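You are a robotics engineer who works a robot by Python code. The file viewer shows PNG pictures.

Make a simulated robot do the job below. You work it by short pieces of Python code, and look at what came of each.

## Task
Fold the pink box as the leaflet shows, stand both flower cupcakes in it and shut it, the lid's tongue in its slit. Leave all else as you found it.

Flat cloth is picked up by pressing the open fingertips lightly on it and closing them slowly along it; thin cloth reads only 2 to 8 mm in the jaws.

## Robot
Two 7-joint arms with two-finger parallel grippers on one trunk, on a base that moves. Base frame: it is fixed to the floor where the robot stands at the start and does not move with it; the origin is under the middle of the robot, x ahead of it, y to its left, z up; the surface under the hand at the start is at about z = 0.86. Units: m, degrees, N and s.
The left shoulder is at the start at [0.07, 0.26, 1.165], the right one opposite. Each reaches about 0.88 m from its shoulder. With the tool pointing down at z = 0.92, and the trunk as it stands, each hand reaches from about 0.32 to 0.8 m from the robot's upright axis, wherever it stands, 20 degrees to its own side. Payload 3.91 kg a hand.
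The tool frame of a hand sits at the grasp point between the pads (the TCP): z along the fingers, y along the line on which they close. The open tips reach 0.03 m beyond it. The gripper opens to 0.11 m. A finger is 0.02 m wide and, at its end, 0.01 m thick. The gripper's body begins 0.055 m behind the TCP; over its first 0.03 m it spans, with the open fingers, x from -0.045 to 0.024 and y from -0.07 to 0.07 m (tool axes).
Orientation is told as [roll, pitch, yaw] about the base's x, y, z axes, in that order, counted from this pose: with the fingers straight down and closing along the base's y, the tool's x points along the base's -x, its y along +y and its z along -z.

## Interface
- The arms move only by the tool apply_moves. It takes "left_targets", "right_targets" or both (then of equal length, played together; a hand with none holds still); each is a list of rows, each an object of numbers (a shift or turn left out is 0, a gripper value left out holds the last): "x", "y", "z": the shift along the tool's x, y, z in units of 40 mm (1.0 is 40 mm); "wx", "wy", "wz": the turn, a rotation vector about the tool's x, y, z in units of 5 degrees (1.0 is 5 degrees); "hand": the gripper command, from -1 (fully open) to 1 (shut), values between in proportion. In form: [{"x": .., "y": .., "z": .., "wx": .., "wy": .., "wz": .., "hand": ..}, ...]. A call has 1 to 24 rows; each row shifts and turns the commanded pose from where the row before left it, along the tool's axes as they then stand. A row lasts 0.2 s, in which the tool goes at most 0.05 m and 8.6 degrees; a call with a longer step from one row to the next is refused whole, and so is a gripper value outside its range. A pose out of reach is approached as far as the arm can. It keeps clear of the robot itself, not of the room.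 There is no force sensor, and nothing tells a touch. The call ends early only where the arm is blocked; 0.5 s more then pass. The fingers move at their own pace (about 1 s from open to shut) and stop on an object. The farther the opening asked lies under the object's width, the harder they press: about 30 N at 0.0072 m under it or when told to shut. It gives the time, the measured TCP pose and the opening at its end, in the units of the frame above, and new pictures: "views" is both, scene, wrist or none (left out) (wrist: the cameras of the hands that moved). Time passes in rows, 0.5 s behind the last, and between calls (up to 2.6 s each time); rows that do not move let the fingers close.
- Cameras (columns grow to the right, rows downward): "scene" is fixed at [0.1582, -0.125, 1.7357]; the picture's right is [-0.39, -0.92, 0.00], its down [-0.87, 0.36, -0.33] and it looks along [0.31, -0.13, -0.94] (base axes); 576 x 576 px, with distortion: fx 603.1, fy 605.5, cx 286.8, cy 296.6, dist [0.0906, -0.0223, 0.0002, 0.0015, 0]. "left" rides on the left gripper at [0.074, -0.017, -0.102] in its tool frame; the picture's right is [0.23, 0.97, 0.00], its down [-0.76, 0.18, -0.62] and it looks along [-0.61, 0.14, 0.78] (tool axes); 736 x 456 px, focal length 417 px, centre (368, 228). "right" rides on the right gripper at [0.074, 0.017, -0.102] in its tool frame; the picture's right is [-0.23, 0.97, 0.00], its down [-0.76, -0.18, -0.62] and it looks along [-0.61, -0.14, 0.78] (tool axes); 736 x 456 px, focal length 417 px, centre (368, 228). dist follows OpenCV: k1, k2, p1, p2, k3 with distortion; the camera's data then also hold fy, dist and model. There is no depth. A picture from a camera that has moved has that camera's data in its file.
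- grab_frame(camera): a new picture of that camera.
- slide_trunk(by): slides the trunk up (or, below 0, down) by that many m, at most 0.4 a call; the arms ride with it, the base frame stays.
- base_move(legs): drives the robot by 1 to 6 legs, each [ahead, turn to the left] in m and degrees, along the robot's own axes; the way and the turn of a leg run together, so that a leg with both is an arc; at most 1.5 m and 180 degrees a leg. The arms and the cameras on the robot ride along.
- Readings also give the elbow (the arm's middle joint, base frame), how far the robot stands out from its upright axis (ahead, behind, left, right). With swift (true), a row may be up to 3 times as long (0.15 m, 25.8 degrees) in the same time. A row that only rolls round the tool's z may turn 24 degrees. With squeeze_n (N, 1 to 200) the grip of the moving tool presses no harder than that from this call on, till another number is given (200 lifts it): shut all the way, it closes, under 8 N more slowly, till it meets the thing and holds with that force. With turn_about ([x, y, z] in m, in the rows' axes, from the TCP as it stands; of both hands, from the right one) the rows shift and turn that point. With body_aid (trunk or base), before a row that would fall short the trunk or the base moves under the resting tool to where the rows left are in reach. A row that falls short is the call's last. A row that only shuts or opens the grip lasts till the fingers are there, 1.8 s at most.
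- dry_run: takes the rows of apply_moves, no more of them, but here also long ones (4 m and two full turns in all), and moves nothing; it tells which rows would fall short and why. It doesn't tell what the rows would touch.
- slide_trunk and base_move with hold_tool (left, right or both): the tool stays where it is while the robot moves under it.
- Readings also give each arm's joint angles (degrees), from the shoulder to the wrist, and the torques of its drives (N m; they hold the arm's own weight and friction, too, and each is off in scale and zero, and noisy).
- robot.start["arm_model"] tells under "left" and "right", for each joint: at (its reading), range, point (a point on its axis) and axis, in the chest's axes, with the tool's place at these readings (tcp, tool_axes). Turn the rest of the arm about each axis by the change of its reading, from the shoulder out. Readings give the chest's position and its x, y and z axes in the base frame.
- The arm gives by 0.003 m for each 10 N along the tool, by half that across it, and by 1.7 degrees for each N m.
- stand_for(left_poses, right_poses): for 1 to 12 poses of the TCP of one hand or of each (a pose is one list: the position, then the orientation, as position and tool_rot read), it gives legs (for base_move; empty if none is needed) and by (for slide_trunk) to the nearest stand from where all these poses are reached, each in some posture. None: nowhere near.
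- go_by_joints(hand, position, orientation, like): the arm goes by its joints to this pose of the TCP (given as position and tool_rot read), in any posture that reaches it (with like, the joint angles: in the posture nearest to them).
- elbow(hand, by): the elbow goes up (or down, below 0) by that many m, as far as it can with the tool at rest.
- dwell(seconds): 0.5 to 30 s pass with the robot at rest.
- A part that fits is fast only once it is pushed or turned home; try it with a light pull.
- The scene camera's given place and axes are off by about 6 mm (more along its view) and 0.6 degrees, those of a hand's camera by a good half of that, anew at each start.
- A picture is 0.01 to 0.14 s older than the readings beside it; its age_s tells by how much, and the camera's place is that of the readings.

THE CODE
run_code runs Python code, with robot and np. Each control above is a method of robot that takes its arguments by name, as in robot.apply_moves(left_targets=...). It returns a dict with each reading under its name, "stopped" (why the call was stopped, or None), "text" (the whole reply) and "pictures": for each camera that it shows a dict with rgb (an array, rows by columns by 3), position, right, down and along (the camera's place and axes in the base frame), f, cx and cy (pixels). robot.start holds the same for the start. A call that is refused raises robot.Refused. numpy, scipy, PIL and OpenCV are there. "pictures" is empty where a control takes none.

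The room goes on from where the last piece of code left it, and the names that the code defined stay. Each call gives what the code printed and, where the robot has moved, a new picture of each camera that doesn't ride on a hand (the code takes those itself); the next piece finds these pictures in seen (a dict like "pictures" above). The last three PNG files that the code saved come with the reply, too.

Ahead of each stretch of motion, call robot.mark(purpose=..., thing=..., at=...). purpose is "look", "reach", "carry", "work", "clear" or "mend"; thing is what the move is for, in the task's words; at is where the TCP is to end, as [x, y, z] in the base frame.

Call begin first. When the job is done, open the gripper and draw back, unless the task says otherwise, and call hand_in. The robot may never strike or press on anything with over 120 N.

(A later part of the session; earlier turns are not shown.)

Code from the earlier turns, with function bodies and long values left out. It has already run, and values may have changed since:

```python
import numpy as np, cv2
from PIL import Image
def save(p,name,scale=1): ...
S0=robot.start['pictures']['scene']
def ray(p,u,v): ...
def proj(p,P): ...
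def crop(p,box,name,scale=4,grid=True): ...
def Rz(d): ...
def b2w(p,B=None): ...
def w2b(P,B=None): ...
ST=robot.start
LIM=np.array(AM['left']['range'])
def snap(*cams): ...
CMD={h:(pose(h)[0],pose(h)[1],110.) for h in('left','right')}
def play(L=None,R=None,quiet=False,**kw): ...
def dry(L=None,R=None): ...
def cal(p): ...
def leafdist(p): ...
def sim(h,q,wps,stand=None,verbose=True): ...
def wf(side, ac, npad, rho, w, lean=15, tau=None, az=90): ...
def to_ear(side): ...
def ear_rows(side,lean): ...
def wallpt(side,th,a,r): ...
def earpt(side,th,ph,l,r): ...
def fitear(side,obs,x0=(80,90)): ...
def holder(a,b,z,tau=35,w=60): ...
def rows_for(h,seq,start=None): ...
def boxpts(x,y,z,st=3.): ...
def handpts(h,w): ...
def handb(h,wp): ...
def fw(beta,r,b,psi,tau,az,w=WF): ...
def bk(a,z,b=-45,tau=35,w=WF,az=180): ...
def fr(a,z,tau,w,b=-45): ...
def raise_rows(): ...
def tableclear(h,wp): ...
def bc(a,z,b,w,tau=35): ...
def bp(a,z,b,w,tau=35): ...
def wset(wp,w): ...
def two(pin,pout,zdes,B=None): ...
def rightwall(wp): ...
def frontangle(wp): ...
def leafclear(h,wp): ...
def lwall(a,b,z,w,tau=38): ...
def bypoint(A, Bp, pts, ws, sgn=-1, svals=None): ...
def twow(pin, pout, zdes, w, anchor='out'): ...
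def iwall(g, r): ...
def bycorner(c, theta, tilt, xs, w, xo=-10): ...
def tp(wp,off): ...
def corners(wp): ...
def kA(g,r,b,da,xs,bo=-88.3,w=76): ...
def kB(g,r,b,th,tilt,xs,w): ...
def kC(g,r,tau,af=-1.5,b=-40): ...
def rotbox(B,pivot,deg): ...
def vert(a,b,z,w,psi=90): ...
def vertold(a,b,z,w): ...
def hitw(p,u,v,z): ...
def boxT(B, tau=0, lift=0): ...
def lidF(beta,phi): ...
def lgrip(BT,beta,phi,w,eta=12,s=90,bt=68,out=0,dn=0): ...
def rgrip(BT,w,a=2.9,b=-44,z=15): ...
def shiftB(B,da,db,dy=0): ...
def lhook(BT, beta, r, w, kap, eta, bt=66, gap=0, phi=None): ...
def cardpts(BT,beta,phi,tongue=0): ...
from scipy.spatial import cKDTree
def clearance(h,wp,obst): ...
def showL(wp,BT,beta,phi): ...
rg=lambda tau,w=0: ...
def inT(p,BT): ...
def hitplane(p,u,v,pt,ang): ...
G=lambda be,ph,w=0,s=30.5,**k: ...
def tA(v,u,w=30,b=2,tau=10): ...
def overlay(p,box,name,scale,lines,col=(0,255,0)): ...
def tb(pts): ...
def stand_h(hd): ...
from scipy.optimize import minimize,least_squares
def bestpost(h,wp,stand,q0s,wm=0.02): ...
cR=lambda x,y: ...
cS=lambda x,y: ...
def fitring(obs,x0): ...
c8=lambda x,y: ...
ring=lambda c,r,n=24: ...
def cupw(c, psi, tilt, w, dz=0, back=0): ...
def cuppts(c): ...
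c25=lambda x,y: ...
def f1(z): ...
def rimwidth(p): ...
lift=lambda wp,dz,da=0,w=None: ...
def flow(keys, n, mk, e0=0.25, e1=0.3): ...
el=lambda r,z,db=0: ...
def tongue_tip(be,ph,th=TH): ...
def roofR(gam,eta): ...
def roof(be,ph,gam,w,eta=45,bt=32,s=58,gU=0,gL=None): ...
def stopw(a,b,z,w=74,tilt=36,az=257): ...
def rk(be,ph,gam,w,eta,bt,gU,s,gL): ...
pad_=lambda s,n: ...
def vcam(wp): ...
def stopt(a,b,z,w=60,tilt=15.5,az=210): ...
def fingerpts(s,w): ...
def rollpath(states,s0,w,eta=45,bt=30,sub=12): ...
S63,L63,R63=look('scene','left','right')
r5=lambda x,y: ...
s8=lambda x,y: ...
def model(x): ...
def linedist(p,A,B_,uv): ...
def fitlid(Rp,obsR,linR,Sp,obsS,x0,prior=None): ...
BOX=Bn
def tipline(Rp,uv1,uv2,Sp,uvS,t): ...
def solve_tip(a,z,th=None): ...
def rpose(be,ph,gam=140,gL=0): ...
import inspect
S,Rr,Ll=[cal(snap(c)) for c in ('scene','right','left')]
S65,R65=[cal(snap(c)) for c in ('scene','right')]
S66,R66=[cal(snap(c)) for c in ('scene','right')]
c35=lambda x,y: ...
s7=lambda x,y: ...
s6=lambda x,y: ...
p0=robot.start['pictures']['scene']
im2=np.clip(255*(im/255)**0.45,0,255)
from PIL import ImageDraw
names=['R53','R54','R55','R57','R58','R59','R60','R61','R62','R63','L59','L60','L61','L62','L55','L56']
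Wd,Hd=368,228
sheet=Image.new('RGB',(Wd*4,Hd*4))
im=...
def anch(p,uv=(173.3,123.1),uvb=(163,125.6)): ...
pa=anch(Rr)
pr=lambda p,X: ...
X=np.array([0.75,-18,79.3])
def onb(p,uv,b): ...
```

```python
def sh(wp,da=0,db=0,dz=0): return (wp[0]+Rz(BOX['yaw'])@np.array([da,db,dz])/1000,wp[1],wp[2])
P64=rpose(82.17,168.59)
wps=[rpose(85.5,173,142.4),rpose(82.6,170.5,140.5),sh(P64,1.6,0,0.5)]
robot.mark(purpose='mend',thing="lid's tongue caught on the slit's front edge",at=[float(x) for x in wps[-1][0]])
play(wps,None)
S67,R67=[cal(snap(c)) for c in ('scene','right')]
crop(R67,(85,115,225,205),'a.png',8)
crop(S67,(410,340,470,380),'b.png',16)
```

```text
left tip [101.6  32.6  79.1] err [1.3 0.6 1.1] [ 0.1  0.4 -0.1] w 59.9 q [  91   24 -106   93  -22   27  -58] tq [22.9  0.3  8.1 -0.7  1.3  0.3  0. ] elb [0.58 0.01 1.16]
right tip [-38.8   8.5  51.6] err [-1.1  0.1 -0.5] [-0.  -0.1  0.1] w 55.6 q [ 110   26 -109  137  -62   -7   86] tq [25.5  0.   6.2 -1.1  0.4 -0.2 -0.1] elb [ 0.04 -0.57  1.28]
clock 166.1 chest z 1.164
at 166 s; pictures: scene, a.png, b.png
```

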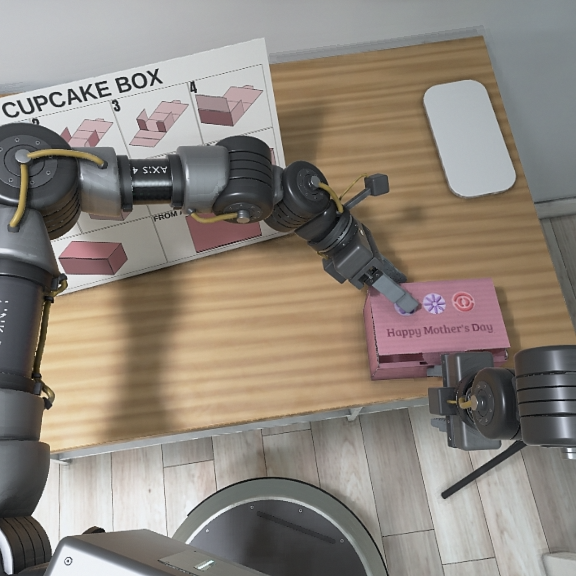

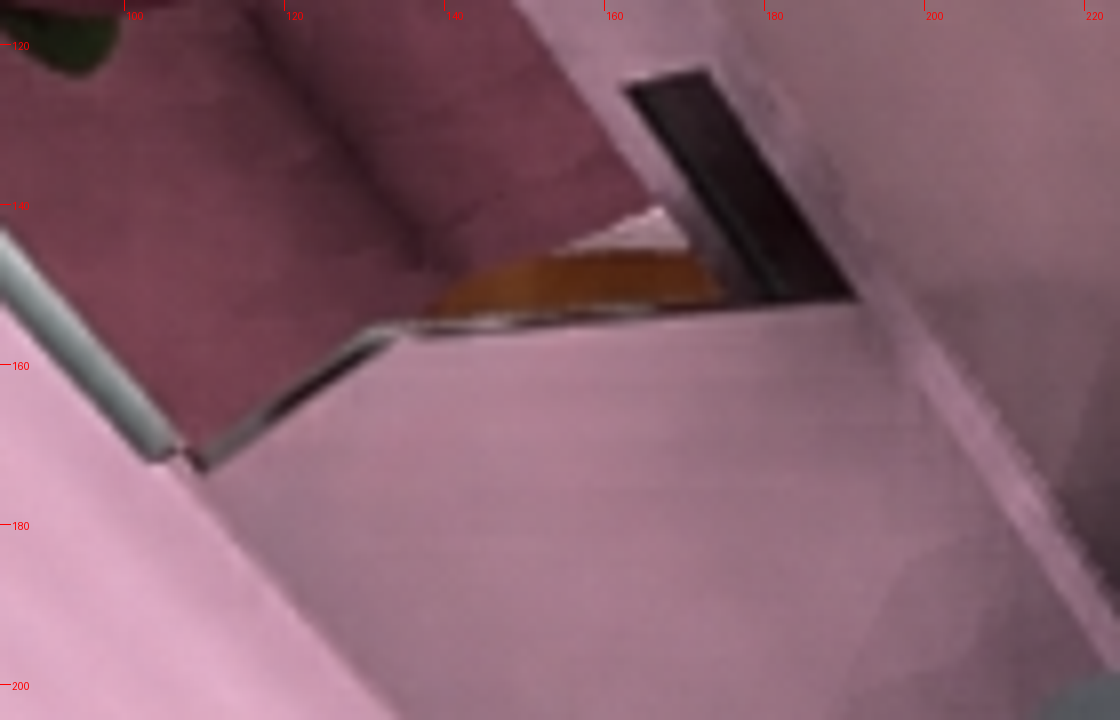

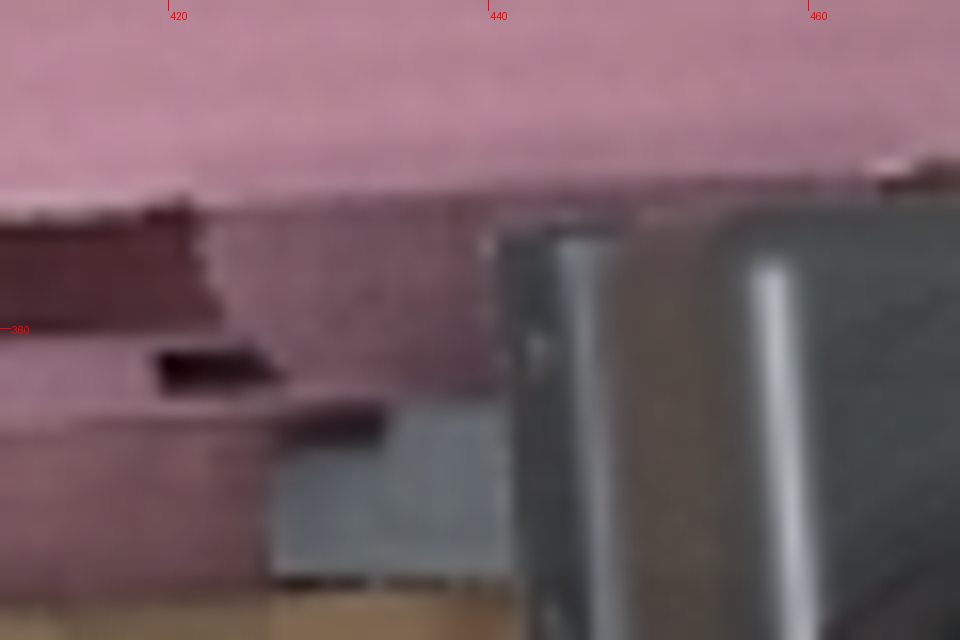

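```python
c8=lambda x,y:(85+(x+.5)/8-.5,115+(y+.5)/8-.5)
def tong(p,root,sh_,end,slf,slb,hw=18.5):
    p=anch(p,slf,slb);r_,s_=onb(p,root,-28.5),onb(p,sh_,-28.5)
    # end lies on the taper line
    best=None
    for b in np.arange(17,28.5,0.05):
        t_=onb(p,end,-b);L=np.linalg.norm(t_-s_);e=abs((28.5-b)/L-(28.5-hw)/16.13)
        if best is None or e<best[0]: best=(e,b,t_,L)
    _,b,t_,L=best;d=(t_-r_)/np.linalg.norm(t_-r_)
    print('root',r_.round(1),'sh',s_.round(1),'end',t_.round(1),'b',round(b,2),'hidden',round(16.13-L,1),'dir',np.degrees(np.arctan2(*-d)).round(1),'tip',(r_+23.2*d).round(1))
tong(R65,c35(365,394),c35(452,340),(193.7,154.2),(173.3,123.1),(163,125.6))
tong(R66,(110.3,177.3),(134.3,159.7),(194,154.1),(173.8,123.2),(163.2,125.6))
tong(R67,c8(206,473),c8(398,336),c8(860,301),c8(708,68),c8(623,88))
L67=cal(snap('left'));save(L67,'a.png',1.5)
crop(S67,(349,268,519,398),'b.png',6)
crop(R67,(0,60,330,330),'c.png',3.5)
```

```text
root [13.3 98. ] sh [ 9. 92.] end [-0.2 80.3] b 19.25 hidden 1.2 dir 37.4 tip [-0.8 79.6]
root [  9.3 100.5] sh [ 6.1 93.6] end [-0.3 80.3] b 19.35 hidden 1.4 dir 25.5 tip [-0.7 79.6]
root [10.2 98.9] sh [ 6.8 92.2] end [-0.1 80.1] b 19.9 hidden 2.3 dir 28.5 tip [-0.9 78.5]
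at 166 s; pictures: a.png, b.png, c.png
```

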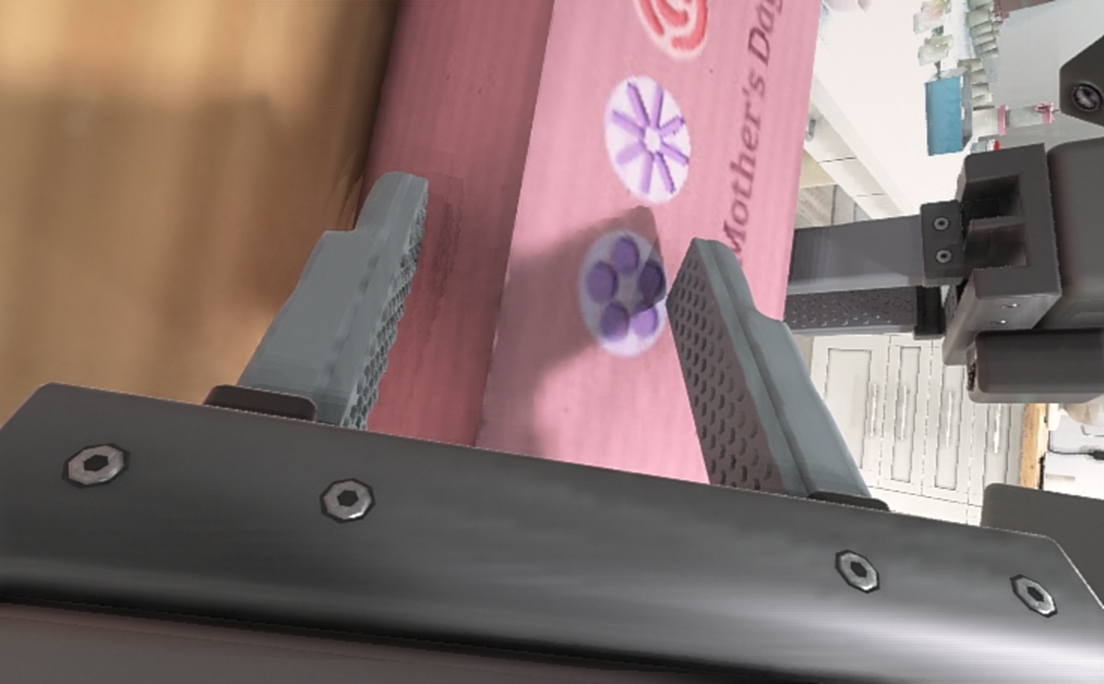

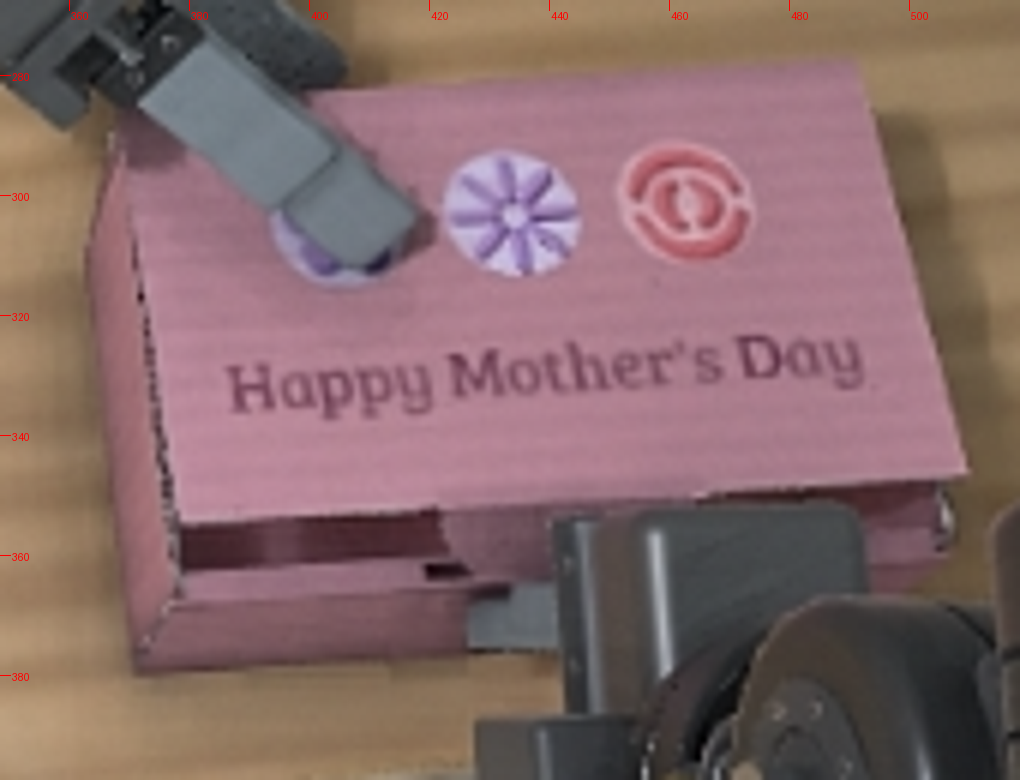

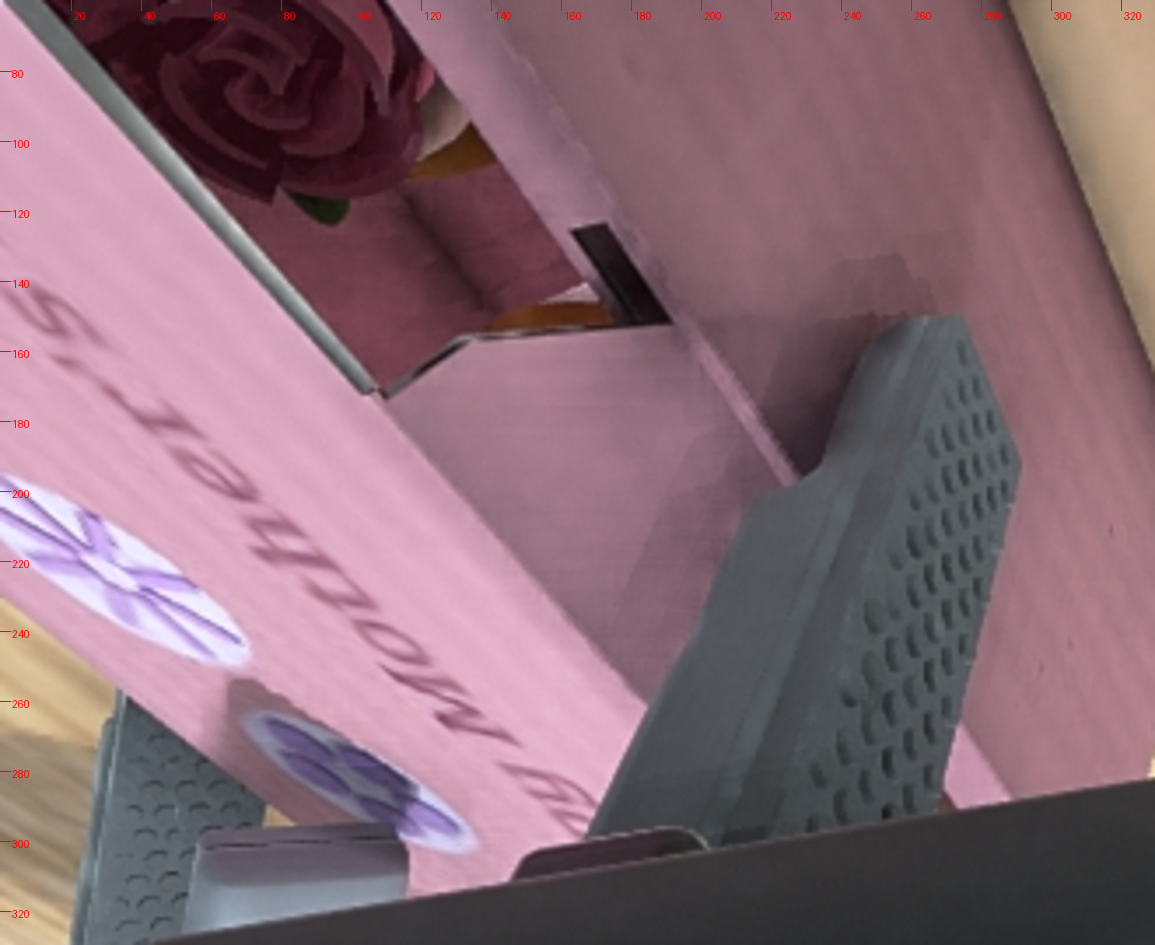

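```python
wps=[rpose(83,171.5,141),rpose(85.5,172.5,142),rpose(88,173.5,143.5),rpose(90,175,144.7),rpose(91.2,177,145.6),rpose(91.4,179,146.3)]
for wp in wps[-1:]:
    print(np.round(w2b(wp[0]+wp[1][:,2]*0.03)*1000,1),leafclear('left',wp) if False else '')
robot.mark(purpose='work',thing="lid's tongue into the slit",at=[float(x) for x in wps[-1][0]])
play(wps,None)
S68,R68=[cal(snap(c)) for c in ('scene','right')]
crop(R68,(0,60,330,330),'a.png',3.5)
crop(S68,(349,268,519,398),'b.png',6)
```

```text
[88.  32.  72.2] 
left tip [88.7 32.  74.5] err [ 0.8 -0.   2.2] [ 0.   0.3 -0. ] w 60.3 q [  93   24 -108   98  -21   19  -60] tq [19.   0.3  6.7  0.2  0.8 -0.  -0.2] elb [0.58 0.   1.18]
right tip [-39.2   8.5  51.5] err [-1.4  0.2 -0.6] [-0.  -0.1  0.1] w 55.5 q [ 109   26 -110  136  -62   -8   86] tq [26.9 -0.6  6.1 -0.7  0.4 -0.2 -0. ] elb [ 0.04 -0.57  1.28]
clock 167.6 chest z 1.1713
at 168 s; pictures: scene, a.png, b.png
```

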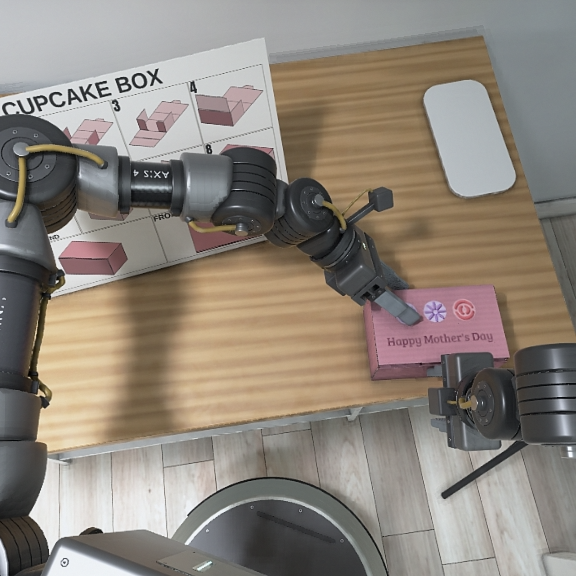

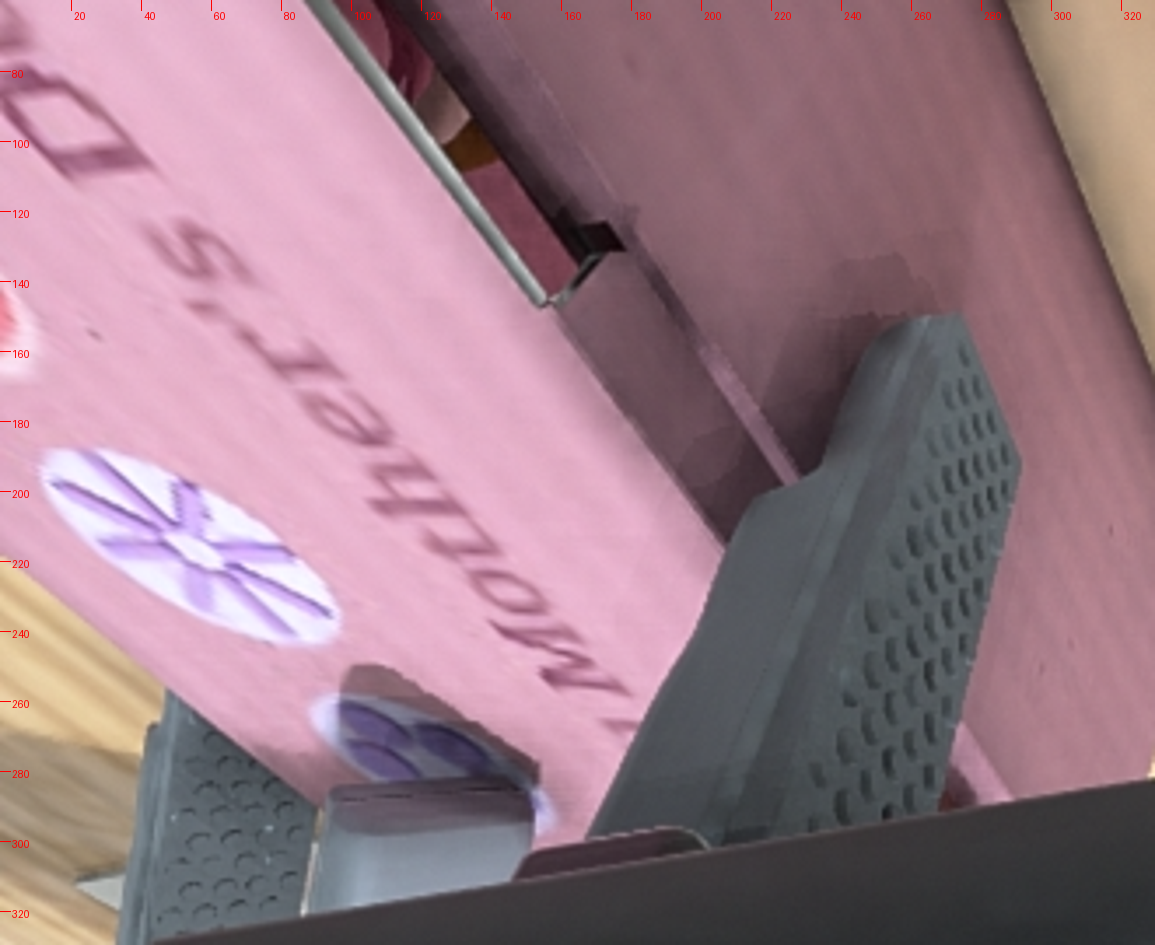

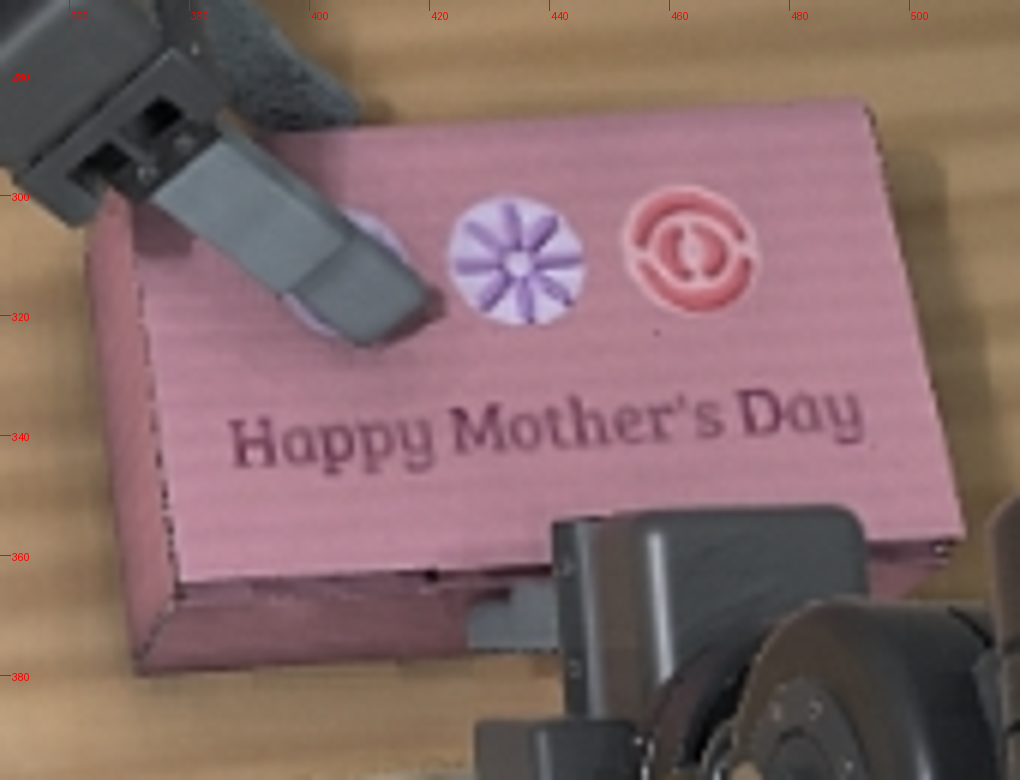

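```python
print(onb(anch(R68),c35(556,305),-28.5))
wps=[rpose(91.4,181.5,147),rpose(91.4,184,147.6),rpose(91.4,186.3,148.2),rpose(91.4,188,148.6)]
for wp in wps: print(np.round(w2b(wp[0]+wp[1][:,2]*0.03)*1000,1))
robot.mark(purpose='work',thing="press the lid home, tongue in its slit",at=[float(x) for x in wps[-1][0]])
play(wps,None)
S69,R69=[cal(snap(c)) for c in ('scene','right')]
crop(R69,(0,30,330,330),'a.png',3.5)
crop(S69,(349,268,519,398),'b.png',6)
```

```text
[ 0.8634 88.7134]
[87.7 32.  70.4]
[87.6 32.  68.6]
[87.4 32.  66.9]
[87.2 32.  65.6]
left tip [88.6 32.3 72.8] err [1.6 0.5 6.9] [-0.6  0.8 -0.1] w 61.0 q [  93   24 -108   99  -21   17  -62] tq [16.  -1.2  3.1 -0.1 -0.7 -0.1 -0.4] elb [0.58 0.   1.18]
right tip [-39.4   8.8  51.7] err [-1.6  0.5 -0.4] [-0.1 -0.1  0.1] w 55.6 q [ 109   26 -110  136  -62   -8   86] tq [25.9 -0.7  6.  -0.5  0.4 -0.2 -0. ] elb [ 0.04 -0.57  1.28]
clock 168.6 chest z 1.1709
at 169 s; pictures: scene, a.png, b.png
```

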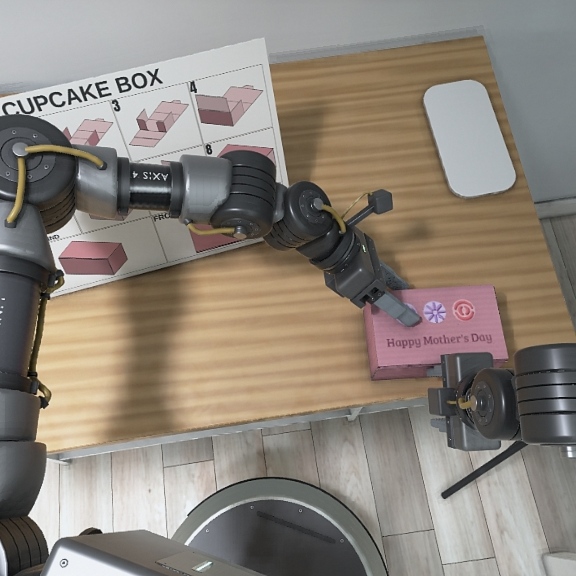

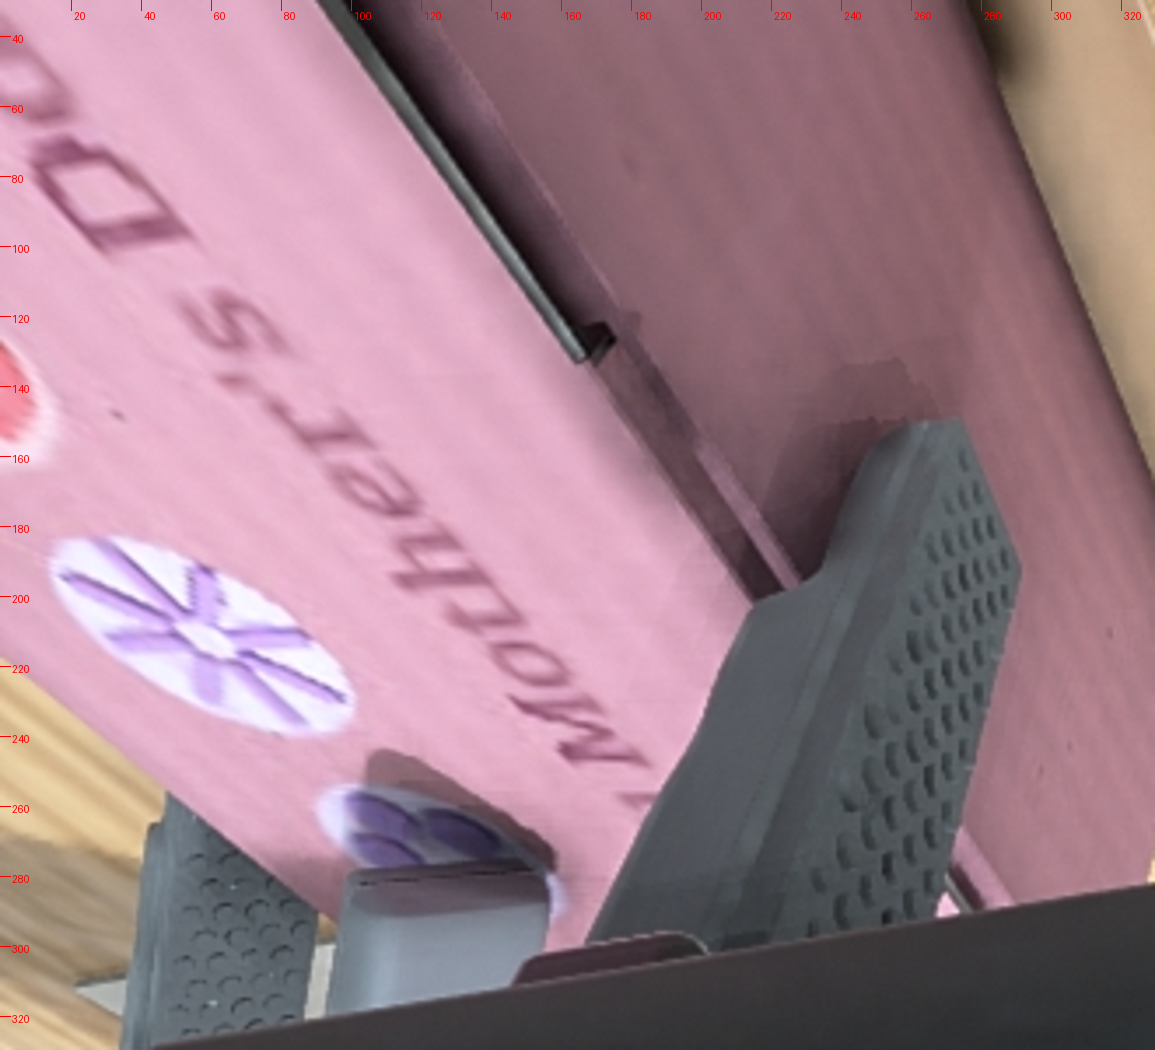

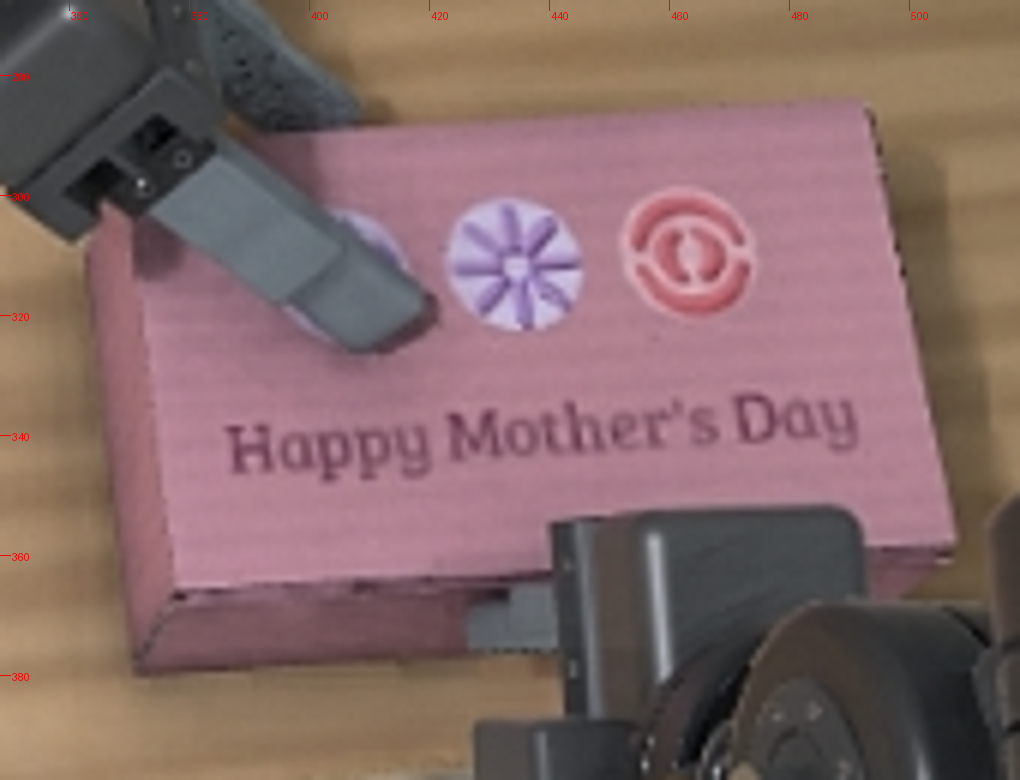

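```python
crop(R69,(140,95,220,175),'a.png',12)
crop(R68,(140,95,220,175),'b.png',12)
crop(S69,(365,340,445,385),'c.png',14)
```

```text
at 169 s; pictures: a.png, b.png, c.png
```

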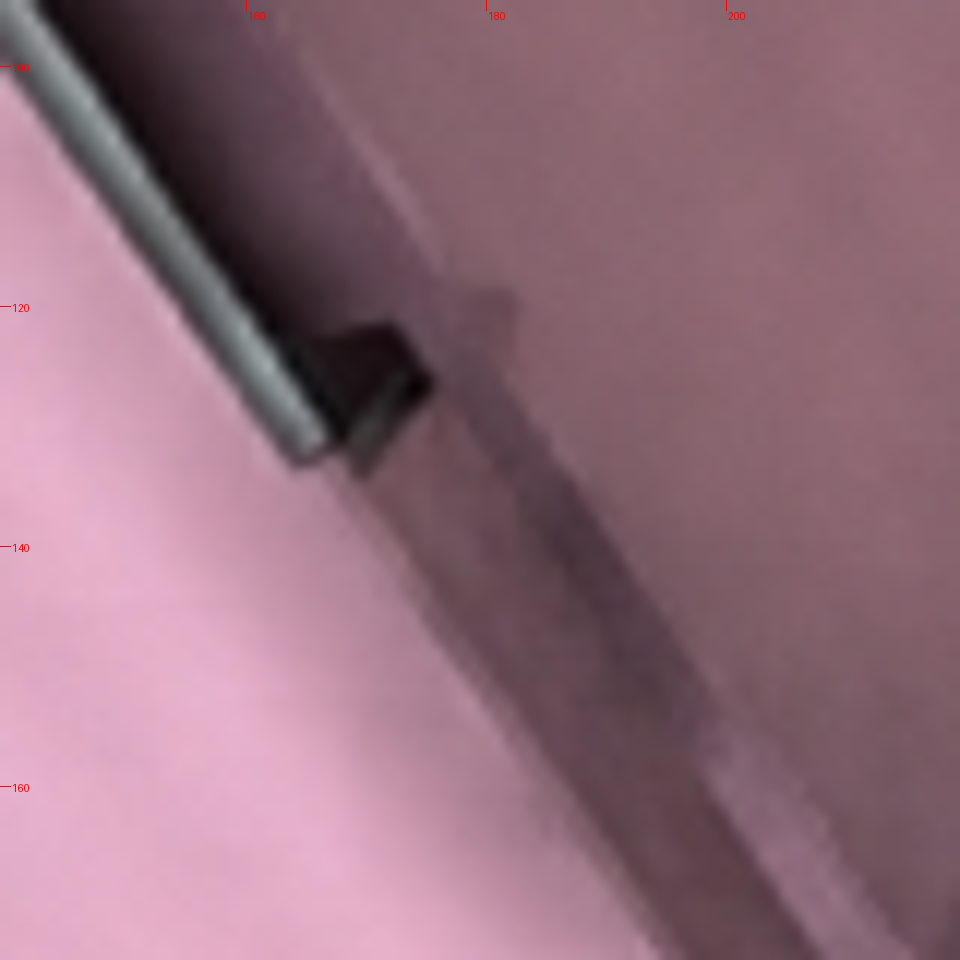

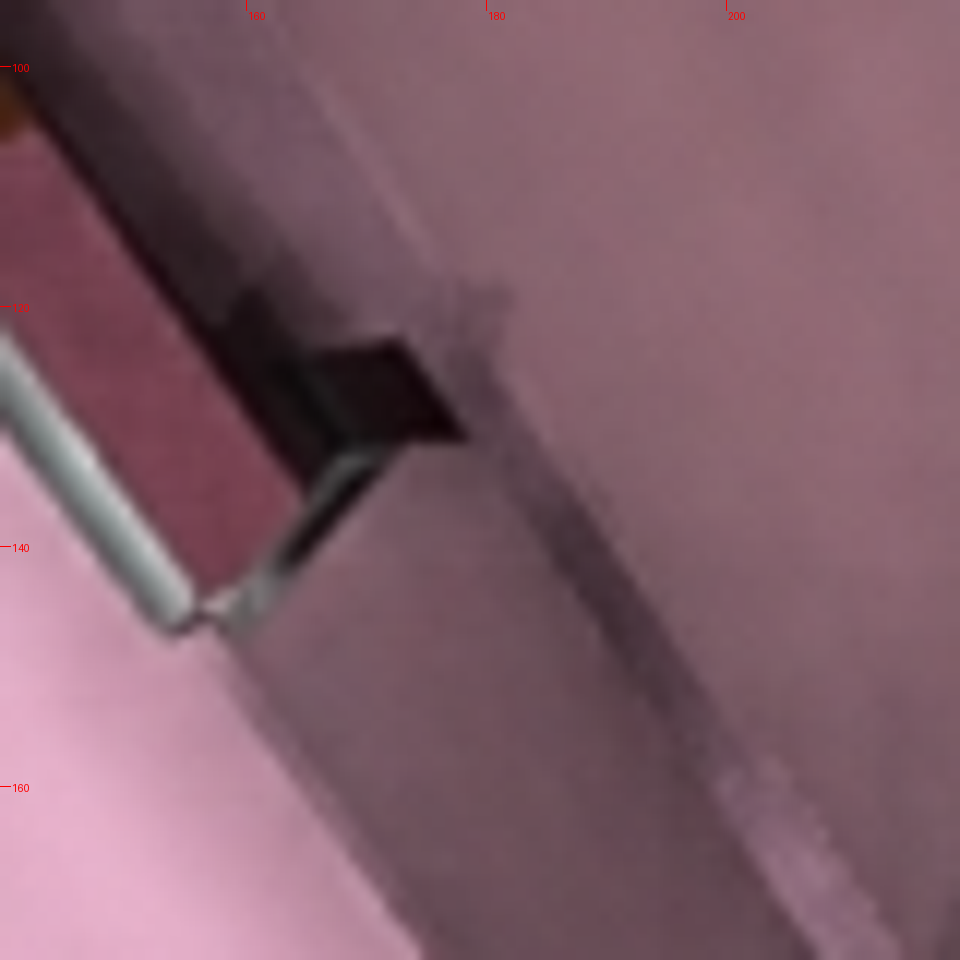

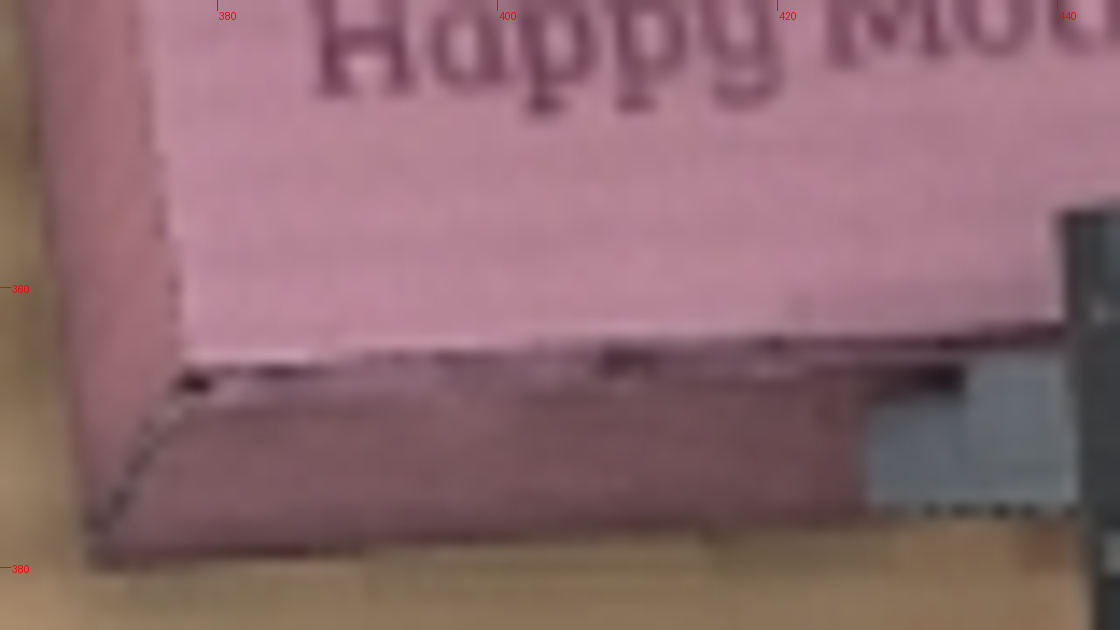

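```python
base_=rpose(91.4,188,148.6)
wps=[sh(base_,1.2,0,-1.5),sh(base_,1.8,0,-3.2)]
robot.mark(purpose='work',thing="press the lid home, tongue in its slit",at=[float(x) for x in wps[-1][0]])
play(wps,None)
S70,R70=[cal(snap(c)) for c in ('scene','right')]
crop(R70,(140,95,220,175),'a.png',12)
crop(S70,(349,268,519,398),'b.png',6)
save(R70,'c.png',1.5)
```

```text
left tip [88.2 31.3 71.1] err [-0.4 -0.5  8.2] [-0.9  1.1 -0.2] w 61.5 q [  92   24 -108   98  -20   17  -62] tq [15.5  1.6  1.5 -1.6 -1.7 -1.  -0.5] elb [0.58 0.   1.18]
right tip [-40.2   9.9  52.9] err [-2.4  1.6  0.8] [-0.1 -0.2  0.1] w 55.6 q [ 109   26 -110  136  -62   -8   86] tq [26.  -0.5  5.7 -0.7  0.3 -0.2 -0.1] elb [ 0.04 -0.57  1.28]
clock 169.2 chest z 1.1713
at 169 s; pictures: scene, a.png, b.png, c.png
```

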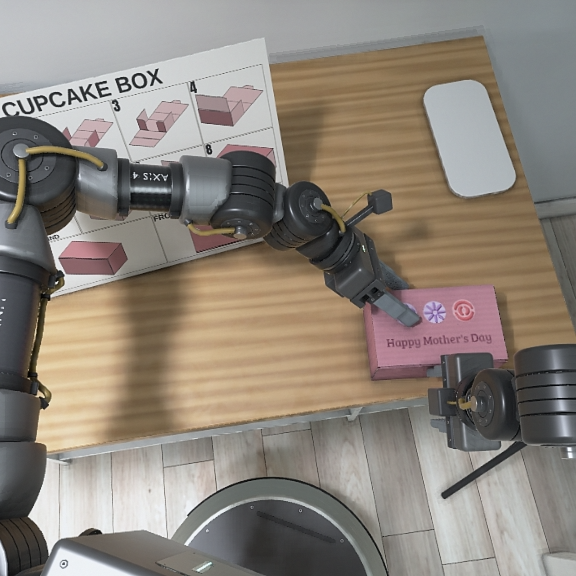

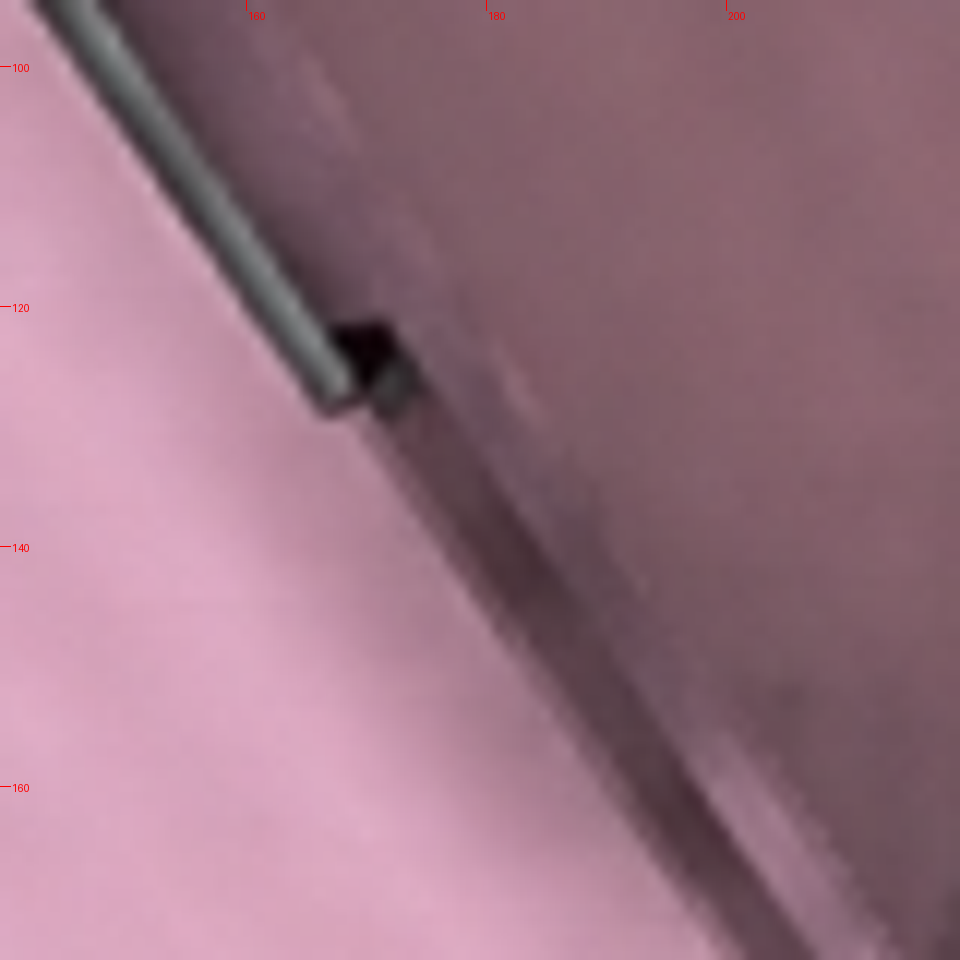

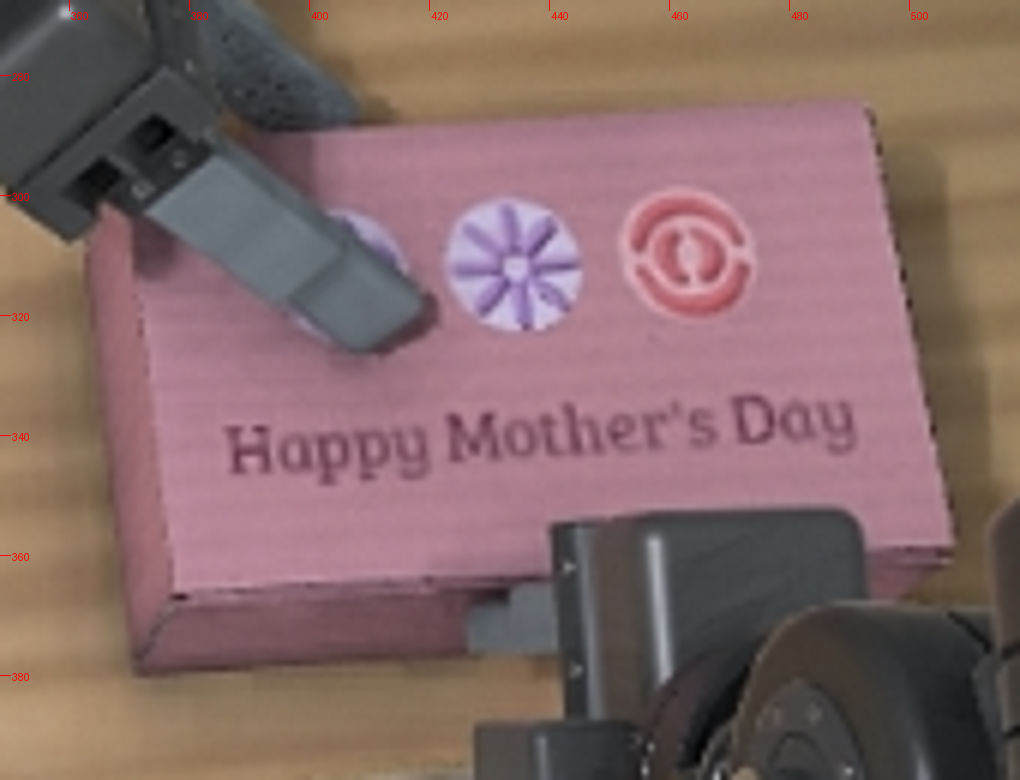

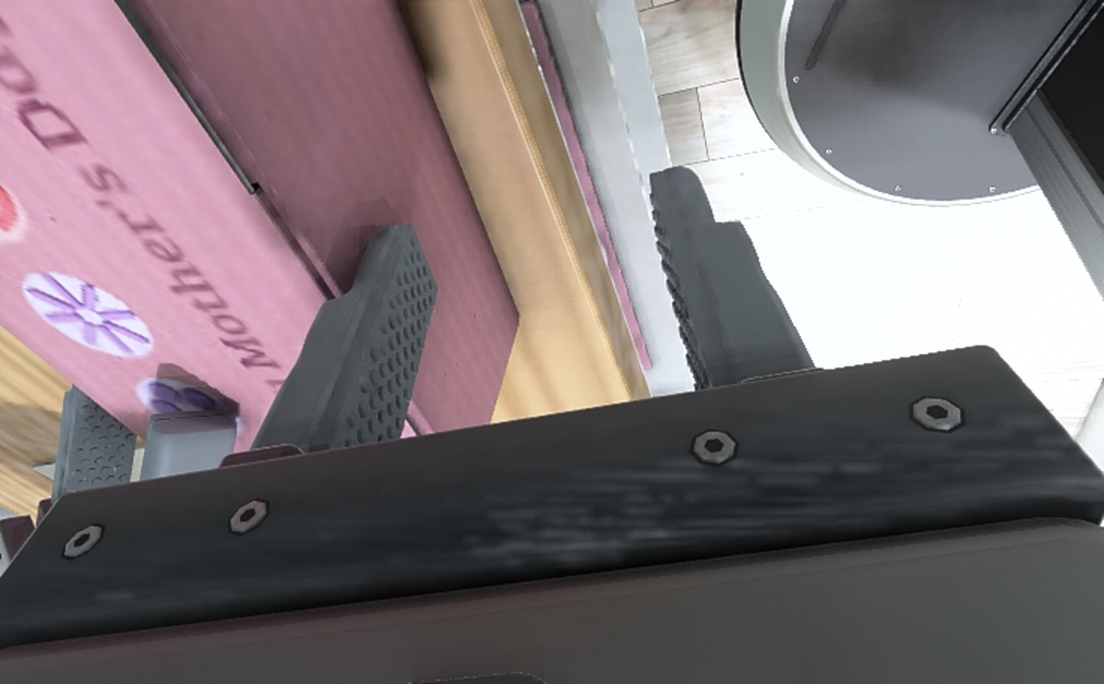

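```python
cL,cR=CMD['left'],CMD['right']
def mv(wp,da,db,dz,w): 
    s=sh(wp,da,db,dz);return (s[0],s[1],w)
Lw=[mv(cL,2,0,6,60),mv(cL,6,2,16,64),mv(cL,11,8,34,76),mv(cL,15,20,60,92),mv(cL,15,36,88,106),mv(cL,12,52,114,110),mv(cL,9,64,134,110),mv(cL,8,69,142,110)]
Rw=[mv(cR,0,0,0,56),mv(cR,-4,0,2,56),mv(cR,-8,0,16,56),mv(cR,-9,-3,42,56),mv(cR,-7,-10,72,70),mv(cR,-3,-18,102,92),mv(cR,0,-25,126,108),mv(cR,1,-28,135,110)]
B0=(BOX['o'],Rz(BOX['yaw']));ob=cardpts(B0,90,180,90)
for l,r in zip(Lw,Rw): print(clearance('left',l,ob),leafclear('left',l),'|',clearance('right',r,ob))
print(LIM)
sim('left',ST['left_joint angles'],[cL,Lw[3],Lw[-1]]);sim('right',ST['right_joint angles'],[cR,Rw[3],Rw[-1]])
dry(Lw,Rw)
# distance between the hands at the end
XL=np.vstack([Lw[-1][0]+v/1000@Lw[-1][1].T for v in handpts('left',110).values()]);XR=np.vstack([Rw[-1][0]+v/1000@Rw[-1][1].T for v in handpts('right',110).values()])
print(cKDTree(XL).query(XR)[0].min(), cKDTree(ob['lid']).query(XL)[0].min(), cKDTree(ob['lid']).query(XR)[0].min())
```

```text
{'f+/lid': 0.3, 'f-/back': 3.7} (112, 'wrist') | {'f-/lid': 2.8, 'f-/tongue': 2.8, 'f-/walls': 1.7}
{'f+/lid': 7.5, 'f-/back': 9.4} (114, 'wrist') | {'f-/lid': 7.1, 'f-/tongue': 7.1, 'f-/walls': 5.6}
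{} (118, 'wrist') | {'f-/lid': 11.7, 'f-/tongue': 11.4, 'f-/walls': 9.6}
{} (126, 'wrist') | {}
{} (137, 'wrist') | {}
{} (147, 'f-') | {}
{} (157, 'f-') | {}
{} (161, 'f-') | {}
[[ -66.  170.]
 [ -23.  147.]
 [-147.  147.]
 [   2.  144.]
 [ -84.   84.]
 [-115.  115.]
 [-172.  172.]]
left 0 err 0.000 margin 39 pole 0.59 leaf 0.17 [  98   28 -105  101  -26   20  -59] elb [0.58 0.03 1.21] wrist(robot) [0.54 0.15 1.11]
left 1 err 0.000 margin 35 pole 0.62 leaf 0.19 [105  36 -99 109 -32  25 -54] elb [0.59 0.09 1.25] wrist(robot) [0.51 0.19 1.2 ]
right 0 err 0.000 margin 5 pole 0.22 leaf 0.44 [ 115   28 -107  139  -62   -1   88] elb [ 0.02 -0.56  1.31] wrist(robot) [ 0.37 -0.17  1.17]
right 1 err 0.000 margin 6 pole 0.24 leaf 0.48 [ 127   33 -102  133  -65   17   82] elb [-0.04 -0.56  1.36] wrist(robot) [ 0.39 -0.19  1.26]
every row is in reach
0.11153279235296105 0.09460416804830218 0.11572296668105489
at 169 s; pictures: scene
```

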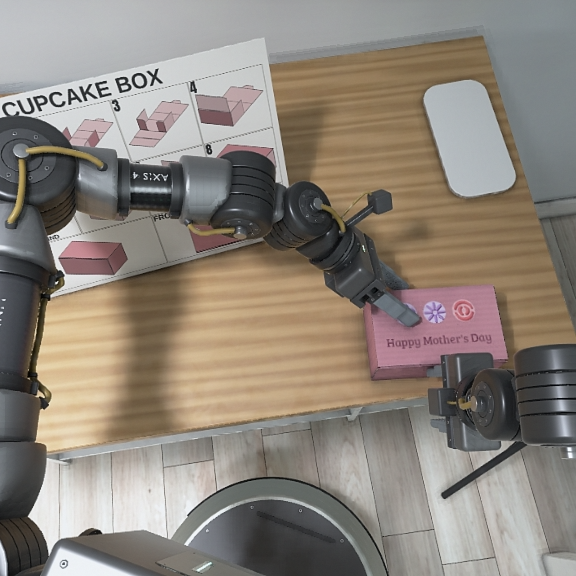

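```python
Rw=[mv(cR,0,0,0,56),mv(cR,-4,0,2,56),mv(cR,-8,0,16,56),mv(cR,-9,-3,42,56),mv(cR,-7,-10,72,56),mv(cR,-3,-18,102,82),mv(cR,0,-25,126,105),mv(cR,1,-28,135,110)]
robot.mark(purpose='clear',thing='the shut pink box',at=[float(x) for x in Lw[-1][0]])
play(Lw,Rw)
S71,R71,L71=[cal(snap(c)) for c in ('scene','right','left')]
crop(S71,(349,268,519,398),'a.png',6)
save(R71,'b.png',1.5);save(L71,'c.png',1.5)
```

```text
left tip [ 97.3 101.  205.2] err [ 0.2 -0.   0.8] [-0.1 -0.   0.1] w 109.7 q [ 108   36 -103  109  -28   25  -52] tq [18.8 -1.5  8.8 -2.4  1.4  0.1 -0.2] elb [0.59 0.09 1.27]
right tip [-37.2 -17.5 187.9] err [-0.5  2.2  0.8] [-0.  -0.2 -0. ] w 109.9 q [ 126   33 -102  133  -65   17   83] tq [22.9 -3.9  5.7 -3.1  0.3 -0.2  0. ] elb [-0.04 -0.56  1.37]
clock 171.3 chest z 1.1711
at 171 s; pictures: scene, a.png, b.png, c.png
```

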